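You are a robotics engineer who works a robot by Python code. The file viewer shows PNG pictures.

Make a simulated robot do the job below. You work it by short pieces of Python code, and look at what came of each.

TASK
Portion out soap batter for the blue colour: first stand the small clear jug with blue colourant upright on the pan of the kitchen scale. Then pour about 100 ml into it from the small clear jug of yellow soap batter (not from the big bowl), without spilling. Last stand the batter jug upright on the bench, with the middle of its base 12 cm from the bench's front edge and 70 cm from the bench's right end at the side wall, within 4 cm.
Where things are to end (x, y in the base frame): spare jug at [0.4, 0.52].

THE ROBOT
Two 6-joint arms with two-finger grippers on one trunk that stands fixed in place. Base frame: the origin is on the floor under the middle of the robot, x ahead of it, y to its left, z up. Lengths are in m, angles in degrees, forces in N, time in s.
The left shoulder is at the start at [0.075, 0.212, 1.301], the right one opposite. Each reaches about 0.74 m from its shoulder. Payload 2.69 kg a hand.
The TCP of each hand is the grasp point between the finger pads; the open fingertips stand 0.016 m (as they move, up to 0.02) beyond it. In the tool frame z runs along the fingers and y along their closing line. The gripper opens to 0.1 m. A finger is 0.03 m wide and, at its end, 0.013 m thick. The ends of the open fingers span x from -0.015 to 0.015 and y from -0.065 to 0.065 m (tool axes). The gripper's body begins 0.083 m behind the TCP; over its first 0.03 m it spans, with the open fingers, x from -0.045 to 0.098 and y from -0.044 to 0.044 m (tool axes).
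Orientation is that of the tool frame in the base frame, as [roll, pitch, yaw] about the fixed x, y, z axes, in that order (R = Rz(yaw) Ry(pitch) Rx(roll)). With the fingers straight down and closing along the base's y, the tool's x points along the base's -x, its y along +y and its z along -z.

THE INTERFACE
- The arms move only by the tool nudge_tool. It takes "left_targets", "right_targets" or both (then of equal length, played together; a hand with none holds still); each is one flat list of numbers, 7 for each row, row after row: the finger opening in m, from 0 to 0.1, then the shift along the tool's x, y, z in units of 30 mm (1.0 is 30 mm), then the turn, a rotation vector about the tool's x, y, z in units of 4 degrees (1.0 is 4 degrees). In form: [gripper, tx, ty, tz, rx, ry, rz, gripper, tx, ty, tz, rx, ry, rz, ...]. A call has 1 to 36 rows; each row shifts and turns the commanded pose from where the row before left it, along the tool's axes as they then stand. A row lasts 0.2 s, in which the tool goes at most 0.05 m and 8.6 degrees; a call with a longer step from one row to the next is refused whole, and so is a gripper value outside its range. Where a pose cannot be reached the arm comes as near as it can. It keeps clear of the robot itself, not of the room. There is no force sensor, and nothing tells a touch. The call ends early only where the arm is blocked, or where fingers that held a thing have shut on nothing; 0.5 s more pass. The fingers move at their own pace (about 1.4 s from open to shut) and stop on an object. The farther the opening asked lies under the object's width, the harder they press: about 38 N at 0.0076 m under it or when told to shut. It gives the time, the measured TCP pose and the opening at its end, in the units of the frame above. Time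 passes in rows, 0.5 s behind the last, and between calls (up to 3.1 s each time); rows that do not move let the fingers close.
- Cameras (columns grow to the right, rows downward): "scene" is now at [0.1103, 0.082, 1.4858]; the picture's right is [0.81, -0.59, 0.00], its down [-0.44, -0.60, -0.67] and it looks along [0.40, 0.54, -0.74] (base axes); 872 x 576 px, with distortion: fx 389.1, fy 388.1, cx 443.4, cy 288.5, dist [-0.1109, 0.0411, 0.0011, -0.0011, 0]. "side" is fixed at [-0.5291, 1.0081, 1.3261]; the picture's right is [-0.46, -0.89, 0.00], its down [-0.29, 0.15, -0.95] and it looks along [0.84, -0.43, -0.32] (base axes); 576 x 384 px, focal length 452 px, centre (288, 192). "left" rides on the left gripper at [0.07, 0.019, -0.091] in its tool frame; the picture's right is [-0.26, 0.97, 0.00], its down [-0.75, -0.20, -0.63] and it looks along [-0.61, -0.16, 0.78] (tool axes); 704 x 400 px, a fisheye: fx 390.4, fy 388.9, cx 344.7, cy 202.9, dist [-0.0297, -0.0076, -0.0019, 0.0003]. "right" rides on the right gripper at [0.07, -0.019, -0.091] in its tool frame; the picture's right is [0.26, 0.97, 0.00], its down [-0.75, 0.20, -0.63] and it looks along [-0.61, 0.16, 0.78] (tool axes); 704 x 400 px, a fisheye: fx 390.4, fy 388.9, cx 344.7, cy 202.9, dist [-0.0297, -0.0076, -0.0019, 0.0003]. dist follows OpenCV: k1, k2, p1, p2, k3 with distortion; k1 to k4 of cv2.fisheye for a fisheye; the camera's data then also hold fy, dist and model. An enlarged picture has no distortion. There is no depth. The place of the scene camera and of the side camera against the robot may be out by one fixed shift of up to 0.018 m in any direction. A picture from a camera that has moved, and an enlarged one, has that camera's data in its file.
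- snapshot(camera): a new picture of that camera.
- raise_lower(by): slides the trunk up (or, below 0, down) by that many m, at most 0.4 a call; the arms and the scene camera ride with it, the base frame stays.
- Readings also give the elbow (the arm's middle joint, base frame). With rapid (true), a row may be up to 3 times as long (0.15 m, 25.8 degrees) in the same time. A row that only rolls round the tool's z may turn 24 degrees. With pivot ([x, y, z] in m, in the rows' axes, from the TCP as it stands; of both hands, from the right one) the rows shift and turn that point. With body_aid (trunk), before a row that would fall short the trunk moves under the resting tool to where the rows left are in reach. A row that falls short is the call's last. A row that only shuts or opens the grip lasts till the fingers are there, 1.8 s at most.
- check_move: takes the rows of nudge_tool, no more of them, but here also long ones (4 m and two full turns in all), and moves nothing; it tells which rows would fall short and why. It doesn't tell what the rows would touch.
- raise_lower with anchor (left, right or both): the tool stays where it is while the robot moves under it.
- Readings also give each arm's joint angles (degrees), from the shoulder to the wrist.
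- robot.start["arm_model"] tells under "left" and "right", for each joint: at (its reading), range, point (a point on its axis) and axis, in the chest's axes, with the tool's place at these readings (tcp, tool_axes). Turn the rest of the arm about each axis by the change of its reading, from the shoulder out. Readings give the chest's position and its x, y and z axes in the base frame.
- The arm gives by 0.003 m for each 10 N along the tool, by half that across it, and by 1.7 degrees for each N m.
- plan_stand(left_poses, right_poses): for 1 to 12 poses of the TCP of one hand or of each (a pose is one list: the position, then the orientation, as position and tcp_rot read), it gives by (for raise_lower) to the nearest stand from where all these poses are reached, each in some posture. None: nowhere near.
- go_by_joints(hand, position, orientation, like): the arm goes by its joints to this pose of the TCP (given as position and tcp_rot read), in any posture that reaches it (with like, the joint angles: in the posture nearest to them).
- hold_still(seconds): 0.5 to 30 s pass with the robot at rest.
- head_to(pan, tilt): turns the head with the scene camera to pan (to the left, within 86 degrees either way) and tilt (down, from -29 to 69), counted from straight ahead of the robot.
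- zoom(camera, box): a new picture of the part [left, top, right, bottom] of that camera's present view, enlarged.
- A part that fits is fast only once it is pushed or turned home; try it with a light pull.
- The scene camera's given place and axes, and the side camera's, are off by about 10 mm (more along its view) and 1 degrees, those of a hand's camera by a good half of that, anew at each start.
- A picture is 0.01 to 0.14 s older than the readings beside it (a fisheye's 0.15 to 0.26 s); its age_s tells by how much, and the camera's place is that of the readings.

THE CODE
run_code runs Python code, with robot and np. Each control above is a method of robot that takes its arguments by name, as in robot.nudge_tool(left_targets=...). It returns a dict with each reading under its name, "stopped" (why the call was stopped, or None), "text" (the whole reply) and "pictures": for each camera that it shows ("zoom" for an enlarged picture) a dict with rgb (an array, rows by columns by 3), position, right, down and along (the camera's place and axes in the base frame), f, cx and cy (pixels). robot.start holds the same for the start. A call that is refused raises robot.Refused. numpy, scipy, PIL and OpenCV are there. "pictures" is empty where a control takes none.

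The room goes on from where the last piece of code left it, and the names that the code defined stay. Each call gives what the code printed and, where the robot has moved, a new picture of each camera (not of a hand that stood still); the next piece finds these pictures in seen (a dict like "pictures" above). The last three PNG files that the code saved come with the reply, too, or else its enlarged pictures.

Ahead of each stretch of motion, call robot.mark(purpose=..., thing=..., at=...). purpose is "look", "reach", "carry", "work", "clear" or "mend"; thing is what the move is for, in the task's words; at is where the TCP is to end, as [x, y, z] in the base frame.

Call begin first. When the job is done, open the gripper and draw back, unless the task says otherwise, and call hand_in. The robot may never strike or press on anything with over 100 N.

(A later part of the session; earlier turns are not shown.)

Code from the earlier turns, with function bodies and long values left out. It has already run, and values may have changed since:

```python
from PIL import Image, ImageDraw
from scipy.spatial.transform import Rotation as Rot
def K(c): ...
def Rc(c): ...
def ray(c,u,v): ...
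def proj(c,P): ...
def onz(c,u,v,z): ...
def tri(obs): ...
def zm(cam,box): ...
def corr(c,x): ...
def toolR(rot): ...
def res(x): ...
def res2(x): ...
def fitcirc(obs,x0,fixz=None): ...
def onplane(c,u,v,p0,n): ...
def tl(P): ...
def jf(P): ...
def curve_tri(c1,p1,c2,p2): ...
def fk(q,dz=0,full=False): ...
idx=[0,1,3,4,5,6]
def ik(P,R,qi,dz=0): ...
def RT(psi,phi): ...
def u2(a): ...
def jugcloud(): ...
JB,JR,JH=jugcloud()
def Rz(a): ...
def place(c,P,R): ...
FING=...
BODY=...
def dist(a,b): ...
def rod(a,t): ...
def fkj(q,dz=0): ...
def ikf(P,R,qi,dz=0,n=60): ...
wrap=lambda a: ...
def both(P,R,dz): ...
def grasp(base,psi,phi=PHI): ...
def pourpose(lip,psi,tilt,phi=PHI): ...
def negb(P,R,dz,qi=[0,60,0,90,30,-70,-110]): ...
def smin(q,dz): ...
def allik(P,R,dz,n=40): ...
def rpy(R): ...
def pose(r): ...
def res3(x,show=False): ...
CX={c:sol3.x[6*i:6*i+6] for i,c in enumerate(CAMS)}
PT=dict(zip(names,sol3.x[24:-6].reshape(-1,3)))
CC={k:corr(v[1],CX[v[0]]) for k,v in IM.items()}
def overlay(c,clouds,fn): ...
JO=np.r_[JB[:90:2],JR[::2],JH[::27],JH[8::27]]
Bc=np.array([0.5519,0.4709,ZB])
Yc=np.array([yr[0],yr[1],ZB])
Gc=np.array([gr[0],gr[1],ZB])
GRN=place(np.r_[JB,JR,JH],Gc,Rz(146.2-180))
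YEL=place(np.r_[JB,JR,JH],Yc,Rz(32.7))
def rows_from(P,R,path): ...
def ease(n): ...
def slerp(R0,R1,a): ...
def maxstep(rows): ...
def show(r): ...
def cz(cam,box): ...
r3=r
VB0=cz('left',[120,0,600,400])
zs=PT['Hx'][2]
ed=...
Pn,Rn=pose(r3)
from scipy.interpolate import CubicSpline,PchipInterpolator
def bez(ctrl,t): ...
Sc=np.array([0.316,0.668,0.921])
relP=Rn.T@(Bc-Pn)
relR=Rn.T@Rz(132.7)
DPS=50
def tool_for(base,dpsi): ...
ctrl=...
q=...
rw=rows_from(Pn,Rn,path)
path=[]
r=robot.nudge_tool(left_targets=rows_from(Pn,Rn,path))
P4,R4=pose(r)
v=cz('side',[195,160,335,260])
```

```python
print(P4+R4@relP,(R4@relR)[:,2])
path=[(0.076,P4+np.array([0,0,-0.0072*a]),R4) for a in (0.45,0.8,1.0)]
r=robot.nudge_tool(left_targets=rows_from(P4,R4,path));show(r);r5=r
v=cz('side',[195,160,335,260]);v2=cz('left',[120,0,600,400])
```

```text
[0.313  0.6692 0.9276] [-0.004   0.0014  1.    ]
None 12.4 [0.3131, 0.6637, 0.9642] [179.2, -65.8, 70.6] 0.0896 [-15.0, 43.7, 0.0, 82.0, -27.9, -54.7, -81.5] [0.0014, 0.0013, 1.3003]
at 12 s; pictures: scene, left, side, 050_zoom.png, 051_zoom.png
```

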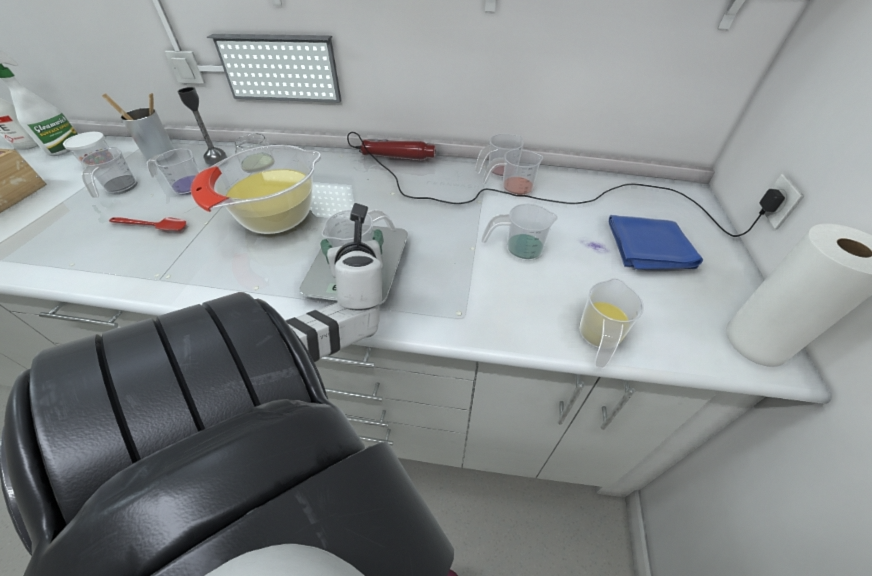

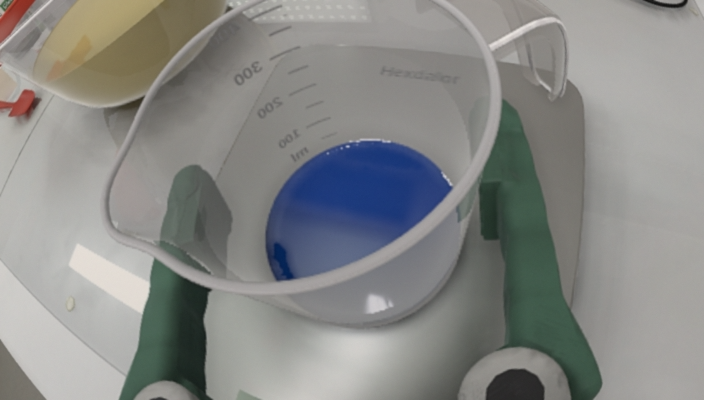

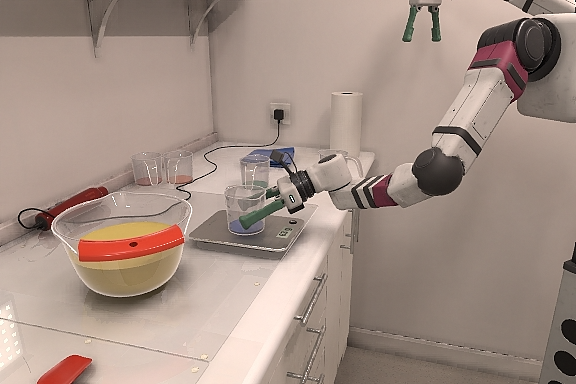

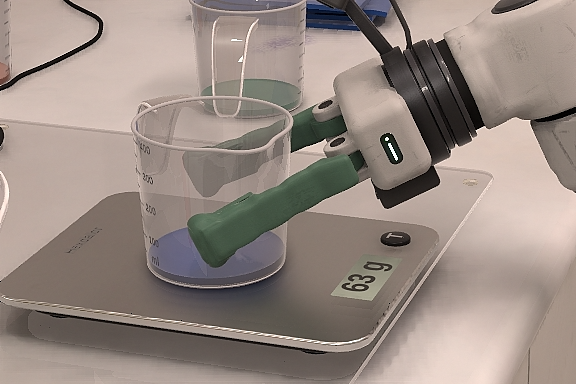

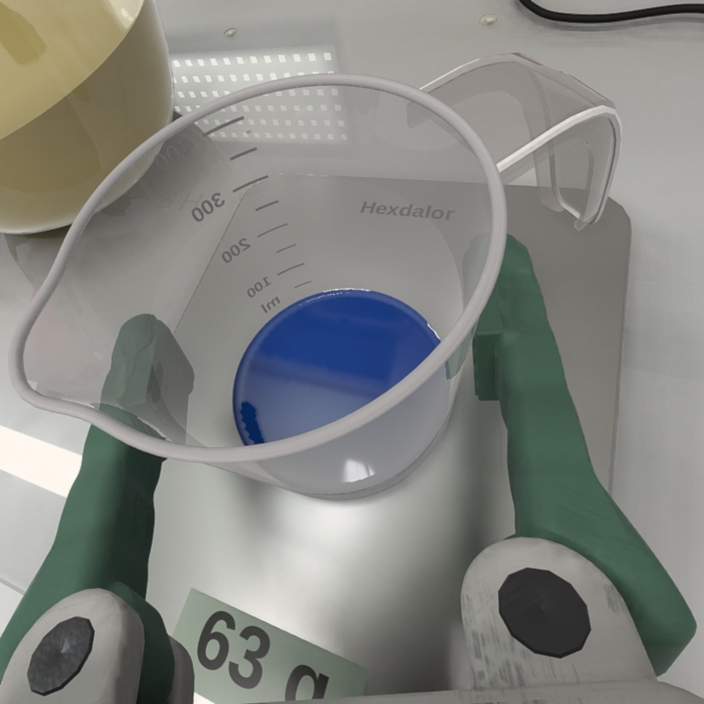

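```python
P5,R5=pose(r5);B2=P5+R5@relP;B2[2]=0.9222;BLU2=place(np.r_[JB,JR,JH],B2,R5@relR)
PSY=32.0;PHY=24
Pgy,Rgy=grasp(Yc,PSY,PHY)
def spline_path(way,n,w=0.0045):
    way=np.array(way,float);sc=np.array([1,1,1]+[w]*(way.shape[1]-3))
    d=np.r_[0,np.cumsum(np.linalg.norm(np.diff(way*sc,axis=0),axis=1))];f=PchipInterpolator(d/d[-1],way)
    return f(ease(n))
ps5=np.degrees(np.arctan2(R5[1,2],R5[0,2]));ph5=-np.degrees(np.arcsin(R5[2,2]));print(ps5,ph5)
Ppy=Pgy-Rgy[:,2]*0.062
way=[[*P5,ps5,ph5],[*(P5-R5[:,2]*0.04),ps5,ph5],[*(P5-R5[:,2]*0.085+u2(-20)*0.004),ps5-3,ph5],[0.335,0.49,1.015,53,24],[0.45,0.335,1.025,33,24],[*(Yc-u2(PSY)*0.078+u2(PSY+90)*0.022+[0,0,0.118]),28,24],[*(Yc-u2(PSY)*0.072+u2(PSY+90)*0.003+[0,0,0.088]),30,24],[*Ppy,31,24]]
W=spline_path(way,22);q=np.array(r5['left_joint angles']);path=[]
for c in W:
    p,R=c[:3],RT(c[3],c[4]);path.append((0.1,p,R));q,e=ikf(p,R,q);f=place(np.r_[FING,BODY],p,R)
    print(c.round(3),q[idx].round(0),'blue %.3f yel %.3f green %.3f'%(dist(f,BLU2),dist(f,YEL),dist(f,GRN)))
rw=rows_from(P5,R5,path);print(maxstep(rw));print(robot.check_move(left_targets=rows_from(P5,R5,path+[(0.1,Pgy,Rgy)]))['text'])
```

```text
69.72293404550842 24.197490042870758
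[ 0.312  0.661  0.966 69.723 24.197] [-16.  44.  84. -28. -56. -82.] blue 0.005 yel 0.344 green 0.201
[ 0.308  0.652  0.97  69.723 24.197] [-17.  43.  87. -28. -58. -83.] blue 0.008 yel 0.341 green 0.201
[ 0.303  0.637  0.977 69.723 24.197] [-19.  43.  92. -28. -61. -84.] blue 0.012 yel 0.335 green 0.201
[ 0.297  0.619  0.986 69.374 24.197] [-21.  42.  99. -28. -65. -85.] blue 0.014 yel 0.329 green 0.203
[ 0.29   0.596  0.997 67.332 24.197] [-24.  41. 106. -29. -68. -87.] blue 0.025 yel 0.325 green 0.207
[ 0.293  0.57   1.003 64.637 24.18 ] [-25.  38. 111. -31. -69. -91.] blue 0.038 yel 0.316 green 0.205
[ 0.304  0.543  1.009 60.877 24.111] [-25.  33. 115. -33. -68. -97.] blue 0.050 yel 0.295 green 0.198
[ 0.32   0.514  1.012 56.481 24.031] [ -23.   28.  118.  -35.  -66. -105.] blue 0.064 yel 0.262 green 0.190
[ 0.338  0.484  1.016 52.227 24.   ] [ -20.   22.  120.  -37.  -65. -113.] blue 0.085 yel 0.228 green 0.188
[ 0.358  0.455  1.018 47.959 24.   ] [ -17.   15.  121.  -38.  -62. -122.] blue 0.112 yel 0.194 green 0.191
[ 0.38   0.425  1.021 43.585 24.   ] [ -14.    9.  122.  -38.  -60. -130.] blue 0.142 yel 0.158 green 0.188
[ 0.403  0.396  1.023 39.451 24.   ] [ -11.    3.  121.  -38.  -58. -137.] blue 0.175 yel 0.123 green 0.191
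[ 0.427  0.367  1.024 35.89  24.   ] [  -7.   -3.  119.  -39.  -56. -144.] blue 0.210 yel 0.091 green 0.197
[ 0.448  0.337  1.025 33.173 24.   ] [  -4.   -8.  117.  -41.  -54. -148.] blue 0.246 yel 0.063 green 0.191
[ 0.469  0.305  1.024 31.017 24.   ] [  -1.  -14.  113.  -45.  -51. -150.] blue 0.283 yel 0.038 green 0.189
[ 0.488  0.273  1.022 29.223 24.   ] [   2.  -19.  108.  -49.  -48. -149.] blue 0.321 yel 0.028 green 0.193
[ 0.504  0.249  1.018 28.193 24.   ] [   4.  -21.  102.  -54.  -46. -146.] blue 0.350 yel 0.024 green 0.199
[ 0.517  0.235  1.011 28.189 24.   ] [   6.  -21.   97.  -58.  -45. -141.] blue 0.368 yel 0.028 green 0.202
[ 0.526  0.226  0.991 29.617 24.   ] [   7.  -20.   89.  -65.  -43. -130.] blue 0.379 yel 0.031 green 0.203
[ 0.533  0.226  0.977 30.44  24.   ] [   8.  -18.   84.  -68.  -43. -123.] blue 0.383 yel 0.026 green 0.200
[ 0.537  0.228  0.967 30.863 24.   ] [   9.  -17.   81.  -70.  -42. -119.] blue 0.384 yel 0.023 green 0.196
[ 0.539  0.229  0.964 31.    24.   ] [  10.  -16.   79.  -70.  -42. -117.] blue 0.384 yel 0.023 green 0.195
(22, np.float64(0.038), np.float64(4.4))
left hand would fall short: row 15, 16, 17, 18, 19, 20, 21, 22, 23 (row 15: the arm would meet the robot's body; short by 0.023 m and 1.0 degrees; another posture of the arm reaches the last pose; with body_aid the robot looks for a place from which the rows are in reach)
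at 12 s; pictures: scene, side
```

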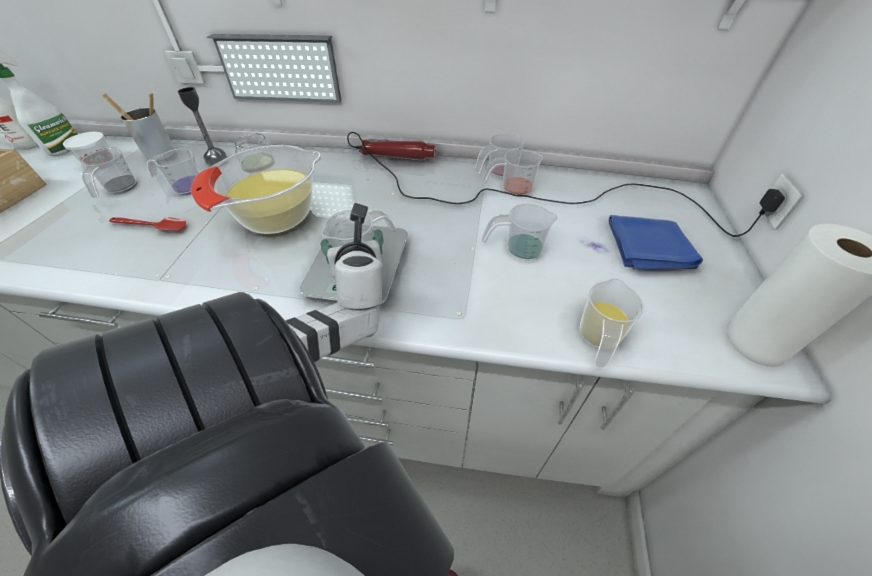

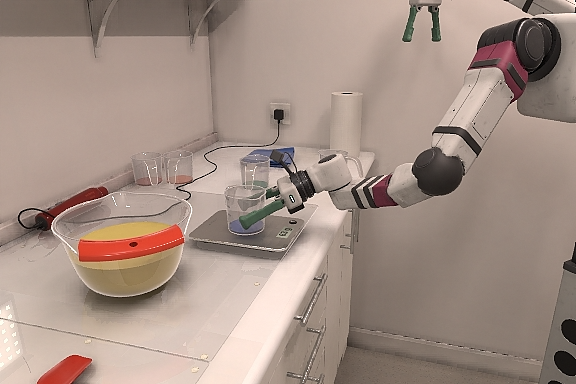

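```python
import re
q5=np.array(r5['left_joint angles'])
def probe(qa,qb,n=22):
    qs=[q5+(np.array(qa)-q5)*a for a in np.arange(1,13)/12]+[np.array(qa)+(np.array(qb)-np.array(qa))*a for a in np.arange(1,n+1)/n]
    p0,R0=fkj(q5)[:2]
    t=robot.check_move(left_targets=rows_from(p0,R0,[(0.076,*fkj(q)[:2]) for q in qs]))['text']
    m=re.search(r'\(row (\d+): ([^;]*);([^;]*)',t)
    return (qs[int(m.group(1))-1][idx].round(1),m.group(2),m.group(3)) if m else t
for q1,q4 in((0,110),(8,95),(14,85),(20,70),(28,70)):
    print(q1,probe([q1,0,0,q4,-60,-45,-125],[q1,-22,0,q4,-60,-45,-125]))
```

```text
0 (array([   0.,  -12.,  110.,  -60.,  -45., -125.]), "the arm would meet the robot's body", ' short by 0.004 m and 1.0 degrees')
8 (array([   8.,  -12.,   95.,  -60.,  -45., -125.]), "the arm would meet the robot's body", ' short by 0.006 m and 1.0 degrees')
14 (array([  14.,  -11.,   85.,  -60.,  -45., -125.]), "the arm would meet the robot's body", ' short by 0.007 m and 1.0 degrees')
20 (array([  20.,  -10.,   70.,  -60.,  -45., -125.]), "the arm would meet the robot's body", ' short by 0.005 m and 1.0 degrees')
28 (array([  28.,  -12.,   70.,  -60.,  -45., -125.]), "the arm would meet the robot's body", ' short by 0.008 m and 1.0 degrees')
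at 12 s; pictures: scene, side
```

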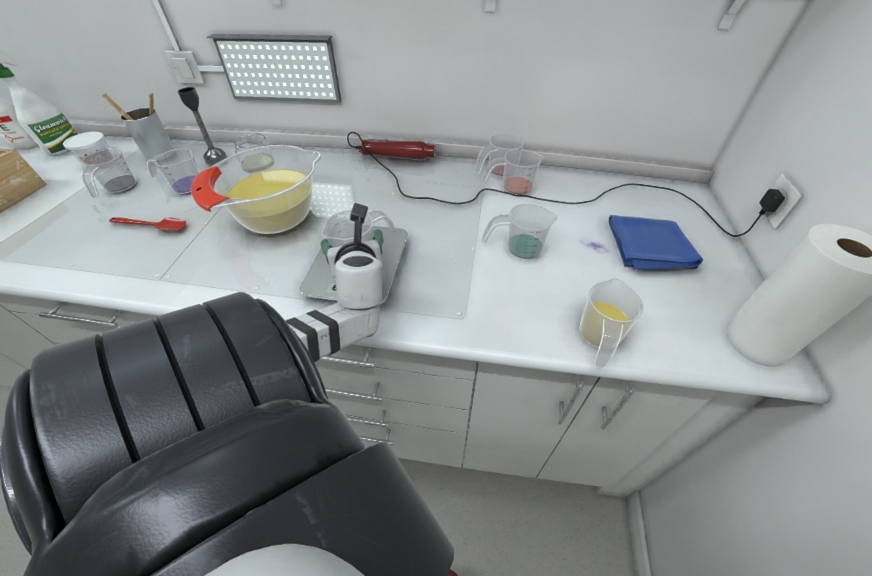

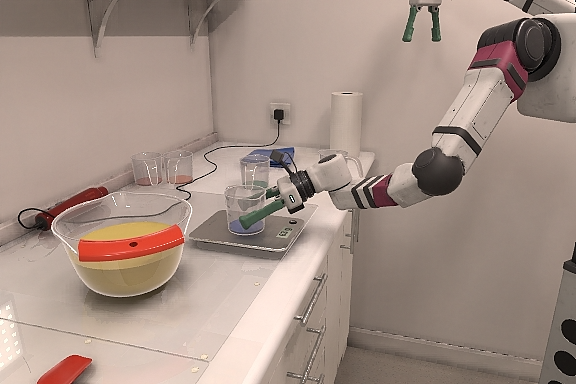

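```python
for dz in(0,0.04,0.06,0.08):
  for phi in(12,18,24):
    for psi in(26,32):
        o=[]
        for b,h in((0.005,0.042),(0.035,0.055),(0.035,0.08),(0.035,0.11),(0.005,0.07)):
            q,e=ikf(Yc-u2(psi)*b+[0,0,h],RT(psi,phi),[19,-8,0,60,-75,-42,-100],dz);o.append((q,e))
        print(dz,phi,psi,o[0][0][idx].round(0),round(o[0][1],3),'q2:',[round(float(q[1]),1) for q,e in o])
```

```text
0 12 26 [ 16.  -2.  56. -99. -31. -73.] 0.0 q2: [-1.5, -5.9, -7.9, -10.4, -3.3]
0 12 32 [ 18.  -3.  52. -99. -39. -73.] 0.0 q2: [-3.5, -8.0, -9.7, -11.7, -5.0]
0 18 26 [ 16.  -4.  61. -81. -31. -93.] 0.0 q2: [-3.8, -8.6, -10.5, -12.5, -5.6]
0 18 32 [ 19.  -5.  57. -84. -38. -88.] 0.0 q2: [-5.2, -10.0, -11.7, -13.5, -6.8]
0 24 26 [  17.   -6.   66.  -64.  -36. -111.] 0.0 q2: [-5.6, -10.4, -11.9, -13.3, -6.9]
0 24 32 [  19.   -7.   62.  -70.  -41. -103.] 0.0 q2: [-6.6, -11.5, -12.9, -14.3, -7.9]
0.04 12 26 [  19.    1.   43. -113.  -33.  -54.] 0.0 q2: [0.8, -3.0, -4.8, -7.1, -0.8]
0.04 12 32 [  22.   -1.   37. -110.  -41.  -55.] 0.0 q2: [-1.3, -5.4, -7.0, -9.0, -2.8]
0.04 18 26 [ 18.  -1.  48. -97. -30. -72.] 0.0 q2: [-1.0, -5.3, -7.3, -9.7, -2.9]
0.04 18 32 [ 21.  -3.  44. -96. -38. -70.] 0.0 q2: [-2.8, -7.2, -8.9, -11.0, -4.5]
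0.04 24 26 [ 18.  -3.  53. -78. -31. -92.] 0.0 q2: [-3.0, -7.6, -9.4, -11.3, -4.9]
0.04 24 32 [ 21.  -4.  49. -81. -38. -86.] 0.0 q2: [-4.3, -8.9, -10.5, -12.3, -5.9]
0.06 12 26 [  21.    2.   34. -120.  -35.  -44.] 0.0 q2: [1.8, -1.8, -3.4, -5.5, 0.4]
0.06 12 32 [  26.   -0.   27. -116.  -43.  -45.] 0.0 q2: [-0.3, -4.2, -5.7, -7.7, -1.8]
0.06 18 26 [  20.    0.   41. -105.  -31.  -60.] 0.0 q2: [0.4, -3.8, -5.7, -8.2, -1.5]
0.06 18 32 [  23.   -2.   35. -103.  -38.  -60.] 0.0 q2: [-1.6, -5.9, -7.6, -9.6, -3.3]
0.06 24 26 [ 19.  -2.  46. -86. -29. -80.] 0.0 q2: [-1.5, -6.0, -8.0, -10.1, -3.6]
0.06 24 32 [ 22.  -3.  41. -88. -36. -76.] 0.0 q2: [-3.0, -7.5, -9.2, -11.2, -4.8]
0.08 12 26 [  26.    3.   21. -128.  -40.  -32.] 0.0 q2: [2.8, -0.7, -2.1, -4.1, 1.4]
0.08 12 32 [  37.    1.    0. -125.  -51.  -26.] 0.001 q2: [1.1, -3.1, -4.5, -6.4, -0.7]
0.08 18 26 [  23.    2.   31. -114.  -32.  -48.] 0.0 q2: [1.6, -2.3, -4.2, -6.5, -0.2]
0.08 18 32 [  27.   -0.   24. -110.  -40.  -48.] 0.0 q2: [-0.4, -4.5, -6.2, -8.3, -2.1]
0.08 24 26 [ 21.   0.  38. -96. -29. -67.] 0.0 q2: [0.0, -4.4, -6.4, -8.7, -2.1]
0.08 24 32 [ 25.  -2.  32. -95. -36. -65.] 0.0 q2: [-1.7, -6.1, -7.9, -9.9, -3.6]
at 12 s; pictures: none, as the robot has not moved
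```

```python
PSY=32.5;PHY=18;GD=0.009;DZ=0.06
YEL=place(np.r_[JB,JR,JH],Yc,Rz(33.1))
Pgy,Rgy=grasp(Yc,PSY,PHY)
Pback=P5-u2(ps5)*0.07+[0,0,0.008]
def yp(psi,b,h,lat=0): return [*(Yc-u2(psi)*b+u2(psi+90)*lat+[0,0,h]),psi,PHY]
def way_y(P): return [[*P,ps5,ph5],[0.345,0.525,1.042,52,22],[0.47,0.385,1.04,28,19],yp(19,0.042,0.128,0.035),yp(20,0.04,0.108,0.002),yp(25,0.04,0.066)]
def sim(W,q,dz):
    for c in W:
        p,R=c[:3],RT(c[3],c[4]);q,e=ikf(p,R,q,dz);f=place(np.r_[FING,BODY],p,R)
        print(c.round(3),q[idx].round(0),'blue %.3f yel %.3f green %.3f'%(dist(f,BLU2),dist(f,YEL),dist(f,GRN)))
    return q
q=sim(spline_path([[*P5,ps5,ph5],[*Pback,ps5,ph5]],5),q5,0)
q=sim(spline_path(way_y(Pback+[0,0,DZ]),20),q,DZ)
qy=sim(spline_path([yp(25,0.04,0.066),yp(31.5,0.024,0.05),[*Pgy,PSY,PHY]],6),q,DZ)
LIP=np.array([0.054,0,0.0835])
for psi in(80,90,100):
    for t,h,b in((0,0.06,0.08),(20,0.06,0.05),(40,0.05,0.02),(55,0.035,0.015),(65,0.03,0.015),(75,0.025,0.015),(85,0.02,0.015)):
        P,R,_,_=pourpose(B2+[0,0,0.084+h]-u2(psi)*b,psi,t,PHY);q,e=negb(P,R,DZ)
        print('   ',psi,t,q[idx].round(0),round(e,3),'smin %.3f'%smin(q,DZ),P.round(3))
Tc=np.array([0.4,0.52,0.902])
for psi in(45,55,65):
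    P,R=grasp(Tc,psi,PHY);print(psi,allik(P,R,DZ),allik(P-R[:,2]*0.11+[0,0,0.04],R,DZ))
```

```text
[ 0.311  0.657  0.965 69.723 24.197] [-16.  43.  84. -28. -56. -82.] blue 0.006 yel 0.343 green 0.200
[ 0.305  0.641  0.967 69.723 24.197] [-18.  42.  89. -29. -59. -83.] blue 0.011 yel 0.336 green 0.199
[ 0.297  0.621  0.969 69.723 24.197] [-20.  40.  94. -31. -62. -84.] blue 0.018 yel 0.329 green 0.200
[ 0.291  0.605  0.971 69.723 24.197] [-21.  38.  98. -32. -65. -85.] blue 0.028 yel 0.324 green 0.203
[ 0.289  0.598  0.972 69.723 24.197] [-22.  37.  99. -33. -66. -86.] blue 0.033 yel 0.322 green 0.204
[ 0.291  0.596  1.033 69.087 24.119] [-22.  37. 100. -33. -65. -86.] blue 0.037 yel 0.326 green 0.215
[ 0.295  0.589  1.034 67.28  23.895] [-22.  36. 101. -34. -64. -87.] blue 0.037 yel 0.322 green 0.210
[ 0.303  0.578  1.036 64.469 23.547] [-22.  35. 102. -35. -62. -89.] blue 0.037 yel 0.315 green 0.203
[ 0.314  0.564  1.039 60.854 23.099] [-22.  33. 103. -37. -60. -92.] blue 0.039 yel 0.305 green 0.195
[ 0.328  0.546  1.041 56.675 22.581] [-22.  31. 105. -38. -57. -95.] blue 0.044 yel 0.284 green 0.186
[ 0.344  0.526  1.042 52.214 22.027] [-21.  28. 106. -40. -54. -99.] blue 0.054 yel 0.257 green 0.178
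[ 0.364  0.503  1.042 47.578 21.445] [ -19.   25.  106.  -41.  -50. -104.] blue 0.071 yel 0.227 green 0.172
[ 0.386  0.479  1.042 42.766 20.835] [ -17.   21.  105.  -41.  -46. -109.] blue 0.096 yel 0.194 green 0.170
[ 0.411  0.453  1.041 38.002 20.229] [ -14.   17.  105.  -41.  -43. -114.] blue 0.126 yel 0.158 green 0.163
[ 0.436  0.426  1.041 33.515 19.666] [ -11.   13.  103.  -41.  -39. -120.] blue 0.161 yel 0.123 green 0.161
[ 0.46   0.398  1.04  29.519 19.178] [  -8.    9.  101.  -41.  -37. -126.] blue 0.198 yel 0.088 green 0.159
[ 0.483  0.368  1.039 25.964 18.768] [  -4.    5.   99.  -41.  -34. -131.] blue 0.236 yel 0.058 green 0.148
[ 0.505  0.337  1.036 22.447 18.377] [  -1.    1.   95.  -42.  -31. -134.] blue 0.274 yel 0.037 green 0.139
[ 0.525  0.307  1.031 19.906 18.098] [   2.   -2.   91.  -46.  -29. -134.] blue 0.309 yel 0.032 green 0.141
[ 0.54   0.281  1.025 19.    18.   ] [   4.   -5.   85.  -53.  -27. -128.] blue 0.340 yel 0.025 green 0.150
[ 0.551  0.254  1.012 19.607 18.   ] [   6.   -7.   77.  -67.  -25. -114.] blue 0.368 yel 0.015 green 0.165
[ 0.554  0.247  0.995 20.878 18.   ] [   7.   -6.   71.  -79.  -25. -101.] blue 0.376 yel 0.015 green 0.167
[ 0.554  0.245  0.979 22.836 18.   ] [  9.  -5.  65. -88. -26. -89.] blue 0.378 yel 0.012 green 0.169
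[ 0.555  0.244  0.967 24.409 18.   ] [ 10.  -5.  61. -93. -28. -82.] blue 0.378 yel 0.012 green 0.170
[ 0.555  0.244  0.963 25.    18.   ] [ 10.  -5.  59. -95. -29. -79.] blue 0.378 yel 0.014 green 0.171
[ 0.556  0.244  0.961 26.005 18.   ] [ 11.  -5.  58. -96. -30. -78.] blue 0.378 yel 0.013 green 0.171
[ 0.559  0.245  0.957 28.235 18.   ] [ 13.  -5.  54. -97. -33. -75.] blue 0.378 yel 0.012 green 0.171
[ 0.565  0.247  0.951 30.444 18.   ] [ 16.  -5.  49. -99. -36. -71.] blue 0.378 yel 0.011 green 0.169
[ 0.573  0.25   0.946 31.768 18.   ] [  19.   -4.   43. -100.  -38.  -66.] blue 0.378 yel 0.009 green 0.165
[ 0.58   0.254  0.941 32.379 18.   ] [  22.   -3.   38. -102.  -39.  -63.] blue 0.376 yel 0.007 green 0.159
[ 0.584  0.257  0.94  32.5   18.   ] [  23.   -2.   36. -102.  -39.  -61.] blue 0.376 yel 0.006 green 0.156
    80 0 [-15.  18.  97. -55. -76. -87.] 0.0 smin 0.182 [0.29  0.528 1.025]
    80 20 [-14.  35. 114. -18. -94. -96.] 0.0 smin 0.176 [0.293 0.547 1.049]
    80 40 [-18.  66. 117.  31. -90. -79.] 0.0 smin 0.109 [0.298 0.576 1.065]
    80 55 [-20.  82. 109.  60. -75. -82.] 0.0 smin 0.081 [0.3   0.585 1.069]
    80 65 [-17.  86.  99.  77. -75. -94.] 0.0 smin 0.081 [0.301 0.591 1.076]
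    80 75 [  -7.   82.   85.   86.  -84. -107.] 0.0 smin 0.087 [0.302 0.599 1.081]
    80 85 [   8.   76.   65.   86.  -98. -120.] 0.0 smin 0.072 [0.304 0.608 1.085]
    90 0 [ -4.  17.  88. -55. -87. -85.] 0.0 smin 0.169 [0.314 0.526 1.025]
    90 20 [  -3.   31.  105.  -21. -102.  -94.] 0.0 smin 0.181 [0.314 0.546 1.049]
    90 40 [  -7.   58.  110.   26. -102.  -79.] 0.0 smin 0.137 [0.314 0.574 1.065]
    90 55 [-10.  74. 105.  56. -88. -78.] 0.0 smin 0.106 [0.314 0.584 1.069]
    90 65 [ -9.  80.  96.  72. -83. -85.] 0.0 smin 0.096 [0.314 0.59  1.076]
    90 75 [ -3.  80.  84.  83. -87. -97.] 0.0 smin 0.090 [0.314 0.598 1.081]
    90 85 [   9.   76.   65.   86.  -97. -111.] 0.0 smin 0.072 [0.314 0.607 1.085]
    100 0 [  7.  18.  75. -53. -95. -81.] 0.0 smin 0.147 [0.339 0.528 1.025]
    100 20 [   7.   30.   94.  -23. -107.  -89.] 0.0 smin 0.166 [0.336 0.547 1.049]
    100 40 [   3.   52.  102.   22. -109.  -78.] 0.0 smin 0.147 [0.331 0.576 1.065]
    100 55 [ -1.  67.  99.  51. -98. -74.] 0.0 smin 0.120 [0.329 0.585 1.069]
    100 65 [ -1.  74.  92.  68. -91. -78.] 0.0 smin 0.104 [0.328 0.591 1.076]
    100 75 [  2.  77.  81.  80. -90. -88.] 0.0 smin 0.092 [0.327 0.599 1.081]
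    100 85 [  10.   75.   64.   86.  -95. -101.] 0.0 smin 0.071 [0.325 0.608 1.085]
45 ['[-11, 24, 69, -77, -31, -63]', '[-12, 33, 93, 140, 43, 84]'] ['[-29, 11, 106, -64, -39, -94]', '[-30, 31, 128, 144, 59, 73]']
55 ['[-6, 19, 68, -71, -42, -69]', '[-8, 29, 93, 137, 54, 83]'] ['[-21, 3, 104, -68, -49, -97]', '[-22, 20, 127, 137, 68, 67]']
65 ['[-1, 16, 64, -68, -53, -71]', '[-3, 26, 90, 134, 64, 85]'] ['[-13, -1, 98, -73, -61, -95]', '[-14, 12, 123, 127, 76, 65]']
at 12 s; pictures: none, as the robot has not moved
```

```python
robot.mark(purpose='clear',thing='small clear jug with blue colourant',at=(Pback+[0,0,DZ]).round(4).tolist())
path=[(0.1,P5,R5)]+[(0.1,P5+(Pback-P5)*a,R5) for a in ease(5)]
r=robot.nudge_tool(left_targets=rows_from(P5,R5,path));show(r)
if r['stopped'] is None and r['left_gripper_width']>0.098:
    r=robot.raise_lower(by=DZ);show(r)
r6=r;P6,R6=pose(r)
W=spline_path(way_y(P6),20);path=[(0.1,c[:3],RT(c[3],c[4])) for c in W]
W2=spline_path([yp(25,0.04,0.066),yp(31.5,0.024,0.05),[*Pgy,PSY,PHY]],6);path2=[(0.1,c[:3],RT(c[3],c[4])) for c in W2]
rw=rows_from(P6,R6,path);print(maxstep(rw));print(robot.check_move(left_targets=rows_from(P6,R6,path+path2))['text'])
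v=cz('side',[195,160,335,260])
```

```text
None 14.4 [0.2875, 0.5966, 0.971] [179.2, -65.8, 70.6] 0.1003 [-21.7, 36.7, 0.0, 99.3, -33.0, -65.5, -85.5] [0.0013, 0.0011, 1.3002]
None 15.7 [0.2898, 0.5966, 1.0304] [179.2, -65.8, 70.6] 0.1003 [-21.7, 36.6, 0.0, 99.1, -33.1, -65.4, -85.4] [0.0016, 0.0008, 1.3601]
(20, np.float64(0.0381), np.float64(4.84))
every row is in reach
at 16 s; pictures: scene, right, left, side, 064_zoom.png
```

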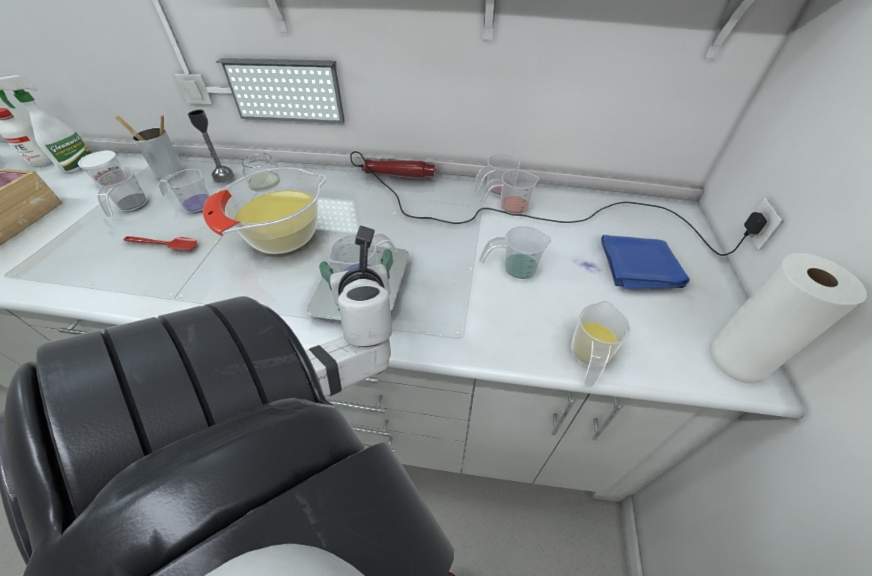

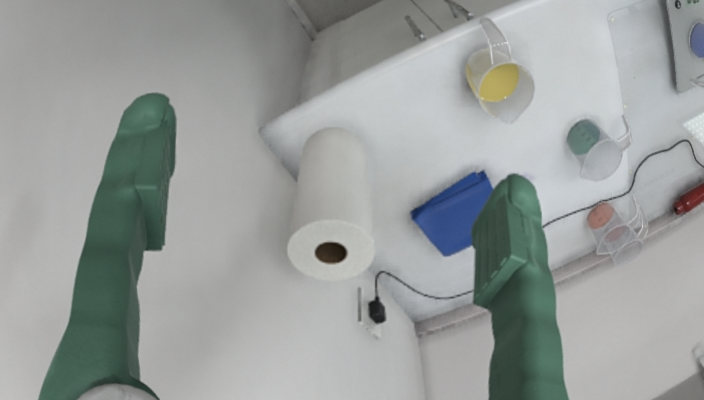

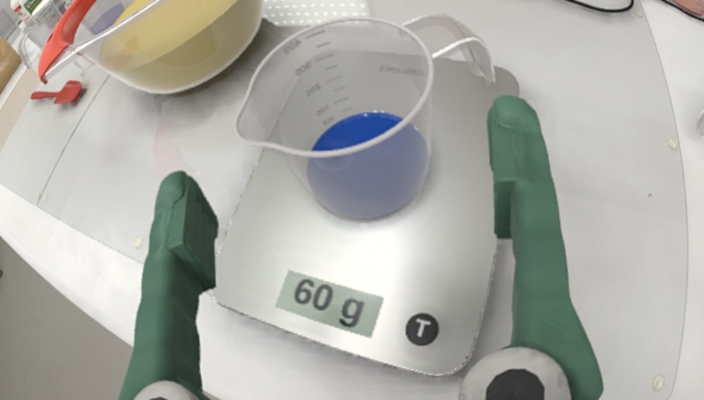

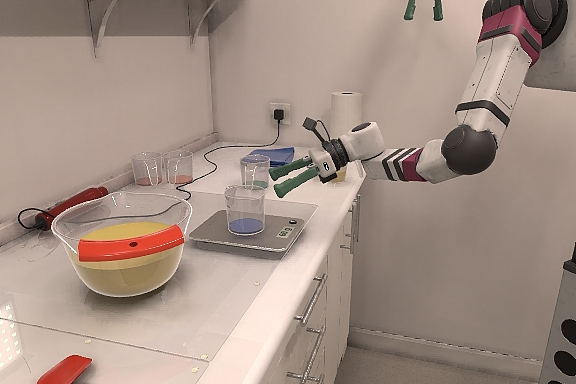

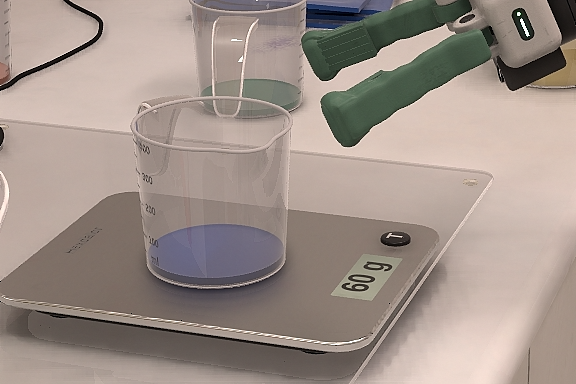

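```python
VS60=v;VL60=cz('left',[210,0,520,240])
print('blue rim',fitcirc([(VS60,[(133,122),(160,141),(200,147),(292,117),(260,101),(210,97),(165,103)]),(corr(seen['left'],CX['left']),[(431,70),(420,104),(380,139),(330,153),(300,35),(350,18),(400,28),(262,72)])],[0.314,0.668,1.005,0.044]),B2)
overlay(VL60,[(place(JO,B2,R5@relR),'red')],'o1.png')
CMD=[P6,R6]
def go(path,**kw):
    rw=rows_from(*CMD,path);r=robot.nudge_tool(left_targets=rw,**kw);show(r)
    if r['stopped'] is None: CMD[:]=[path[-1][1],path[-1][2]]
    else: CMD[:]=pose(r);print(r['text'])
    p,R=pose(r);print('  err mm',((p-CMD[0])*1000).round(1),'deg',np.degrees(Rot.from_matrix(R@CMD[1].T).as_rotvec()).round(2));return r
robot.mark(purpose='reach',thing='small clear jug of yellow soap batter',at=Pgy.round(4).tolist())
r7=go(path)
v=cz('left',[120,0,600,400]);overlay(v,[(place(JO,Yc,Rz(33.1)),'red')],'o2.png');VY=v
v=cz('right',[420,0,560,130]);p,R=pose(r7);overlay(v,[(place(JO,Yc,Rz(33.1)),'red'),(place(np.array([(sx*.0102,sy*.0431,-.0216) for sx in(1,-1) for sy in(1,-1)]+[(.0117,.032,-.0752),(.0117,-.032,-.0752)]),p,R),'yellow')],'o3.png');VYr=v
```

```text
blue rim (array([0.3147, 0.6692, 1.0066, 0.0439]), array([-0.4, -0.7,  0.6,  3.4, -1.2, -1.6, -1.4,  0.3, -1. , -0.5, -1. ,  0.5,  2.6,  0.8, -1.7])) [0.3144 0.6682 0.9222]
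None 20.0 [0.5554, 0.2451, 0.962] [-179.1, -72.1, 24.4] 0.1003 [10.8, -4.5, 0.0, 58.3, -95.5, -29.4, -78.6] [-0.0005, -0.0001, 1.3598]
  err mm [ 0.7  0.9 -1. ] deg [0.29 0.03 0.26]
at 20 s; pictures: scene, left, side, o1.png, o2.png, o3.png
```

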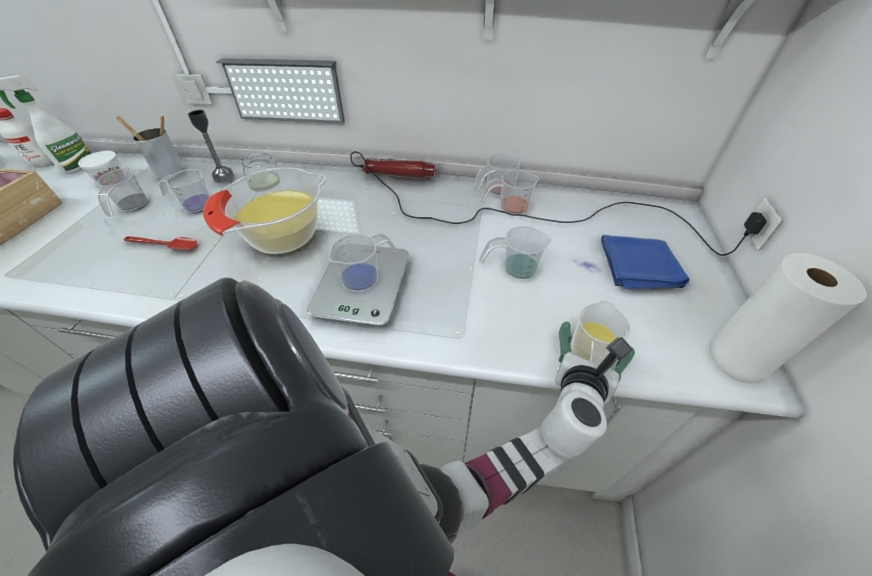

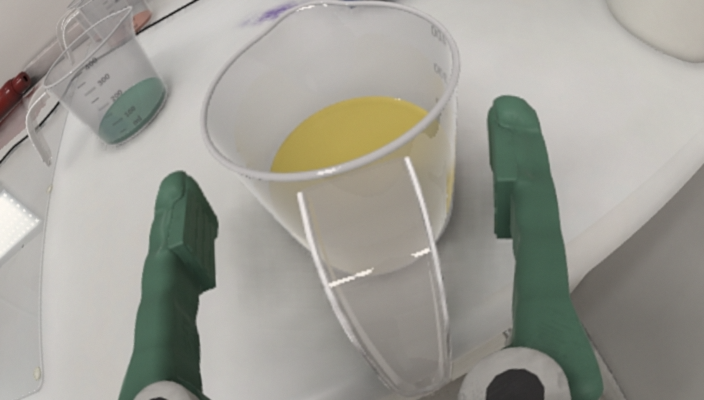

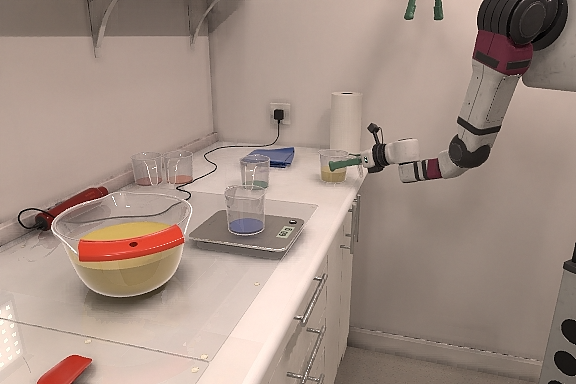

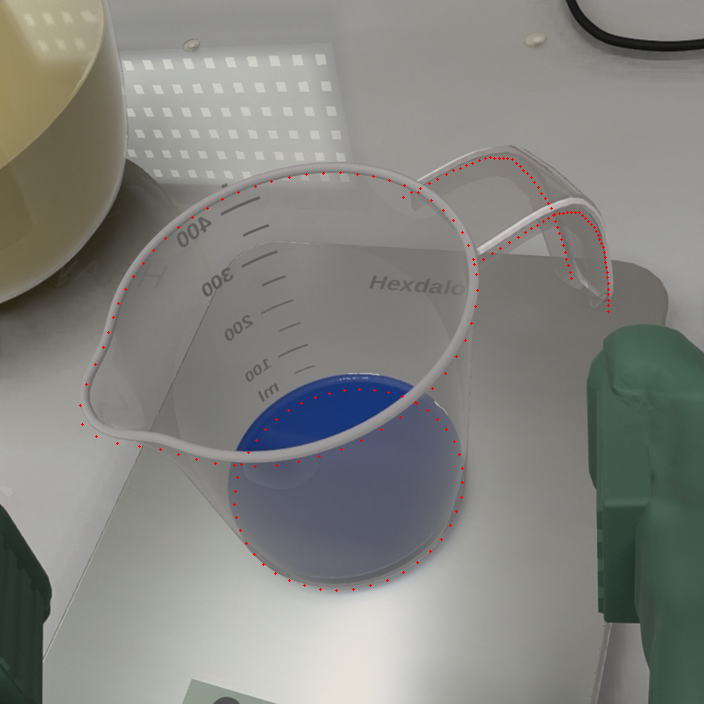

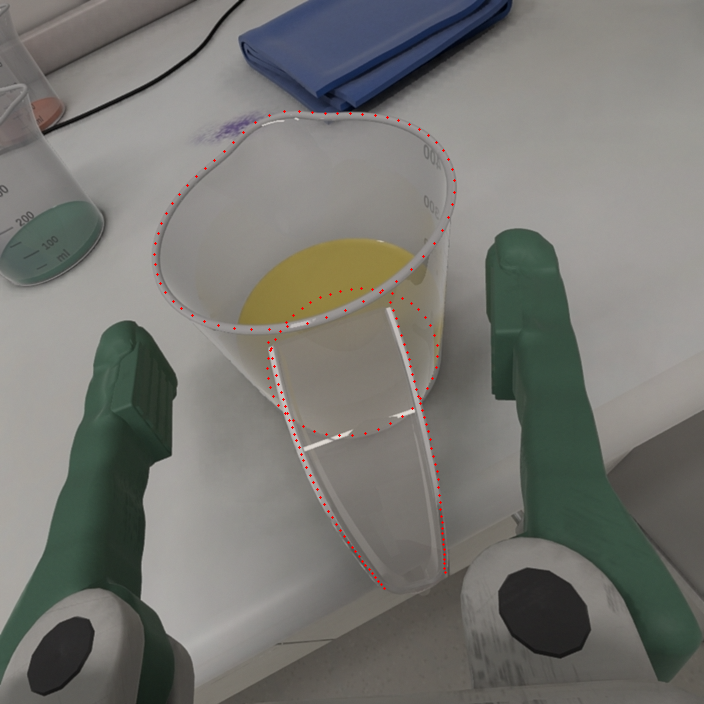

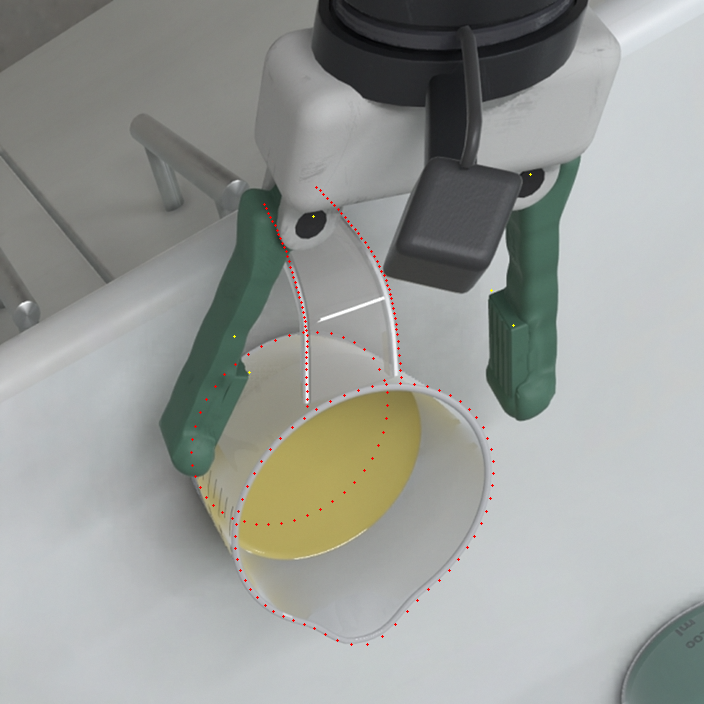

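```python
robot.mark(purpose='reach',thing='small clear jug of yellow soap batter',at=Pgy.round(4).tolist())
r8=go(path2+[(0.1,Pgy,Rgy),(0.074,Pgy,Rgy),(0.074,Pgy,Rgy)])
VY0=cz('left',[120,0,600,400]);overlay(VY0,[(place(JO,Yc,Rz(33.1)),'red')],'o1.png')
v=cz('right',[420,0,560,130]);overlay(v,[(place(JO,Yc,Rz(33.1)),'red')],'o2.png')
v=cz('side',[305,125,395,195]);overlay(v,[(place(JO,Yc,Rz(33.1))[::3],'red')],'o3.png')
```

```text
None 23.2 [0.5843, 0.2569, 0.9403] [-179.3, -72.0, 32.0] 0.0811 [23.3, -1.7, 0.0, 35.2, -102.5, -39.0, -60.1] [-0.0007, -0.0002, 1.3598]
  err mm [0.5 0.4 0.5] deg [0.18 0.12 0.17]
at 23 s; pictures: scene, left, side, o1.png, o2.png, o3.png
```

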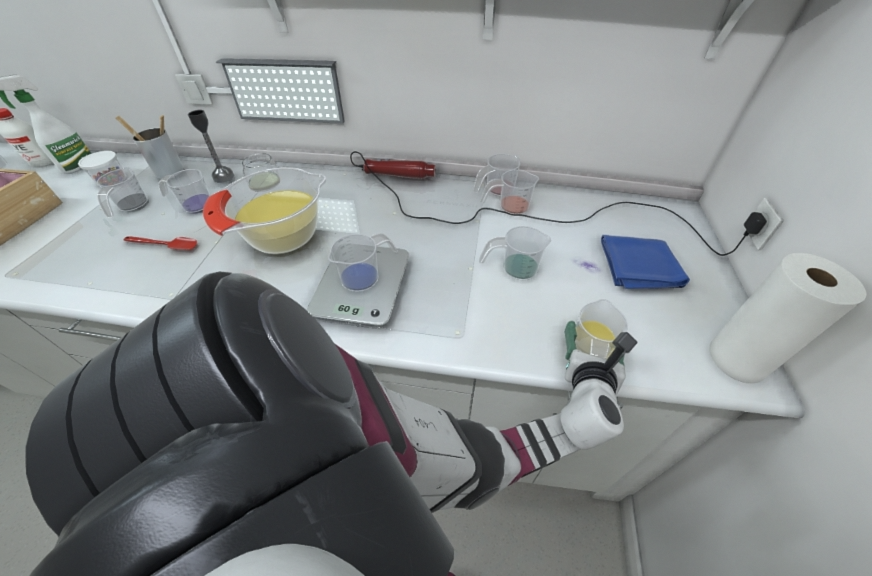

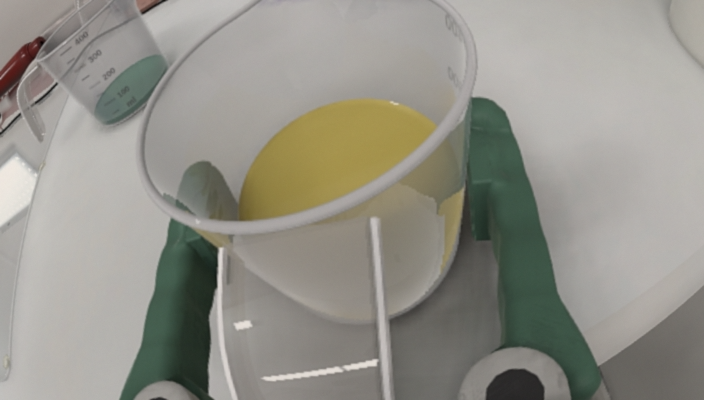

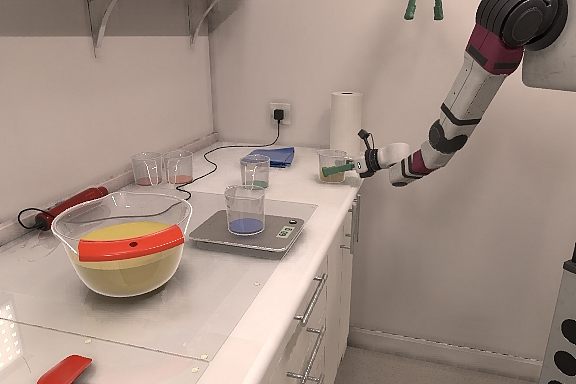

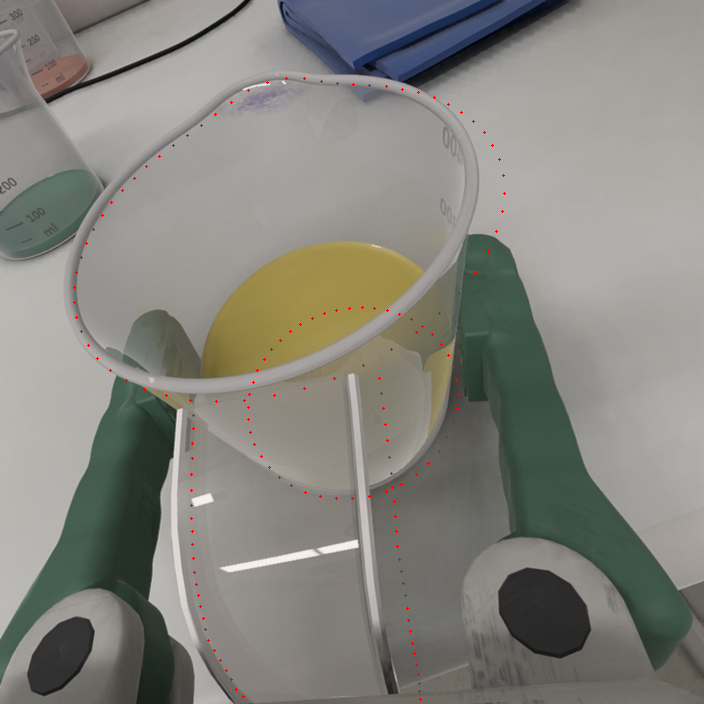

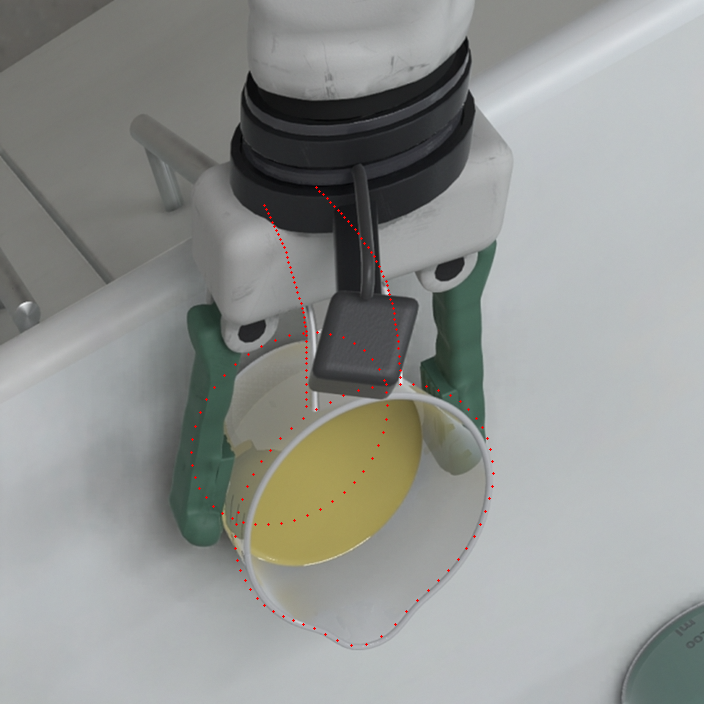

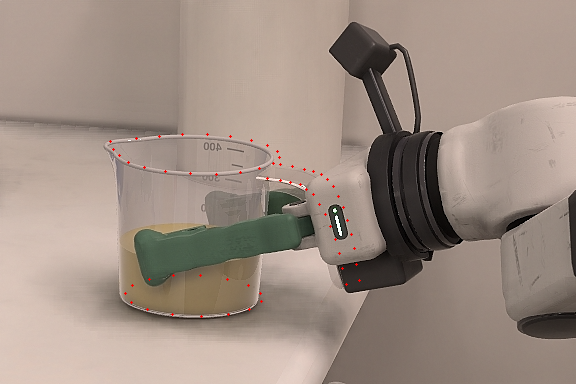

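```python
GY=0.079
r9=go([(GY,Pgy,Rgy)])
VY1=cz('left',[120,0,600,400]);overlay(VY1,[(place(JO,Yc,Rz(33.1)),'red')],'o1.png')
VY1r=cz('right',[440,20,550,130]);overlay(VY1r,[(place(JO,Yc,Rz(33.1)),'red')],'o2.png')
VY1s=cz('side',[310,135,380,195]);Image.fromarray(VY1s['rgb']).save('o3.png')
```

```text
None 23.9 [0.5843, 0.2568, 0.9402] [-179.4, -71.9, 32.0] 0.0826 [23.3, -1.8, 0.0, 35.2, -102.5, -39.0, -60.1] [-0.0008, -0.0001, 1.3598]
  err mm [0.5 0.3 0.4] deg [0.1  0.18 0.07]
at 24 s; pictures: scene, side, o1.png, o2.png, o3.png
```

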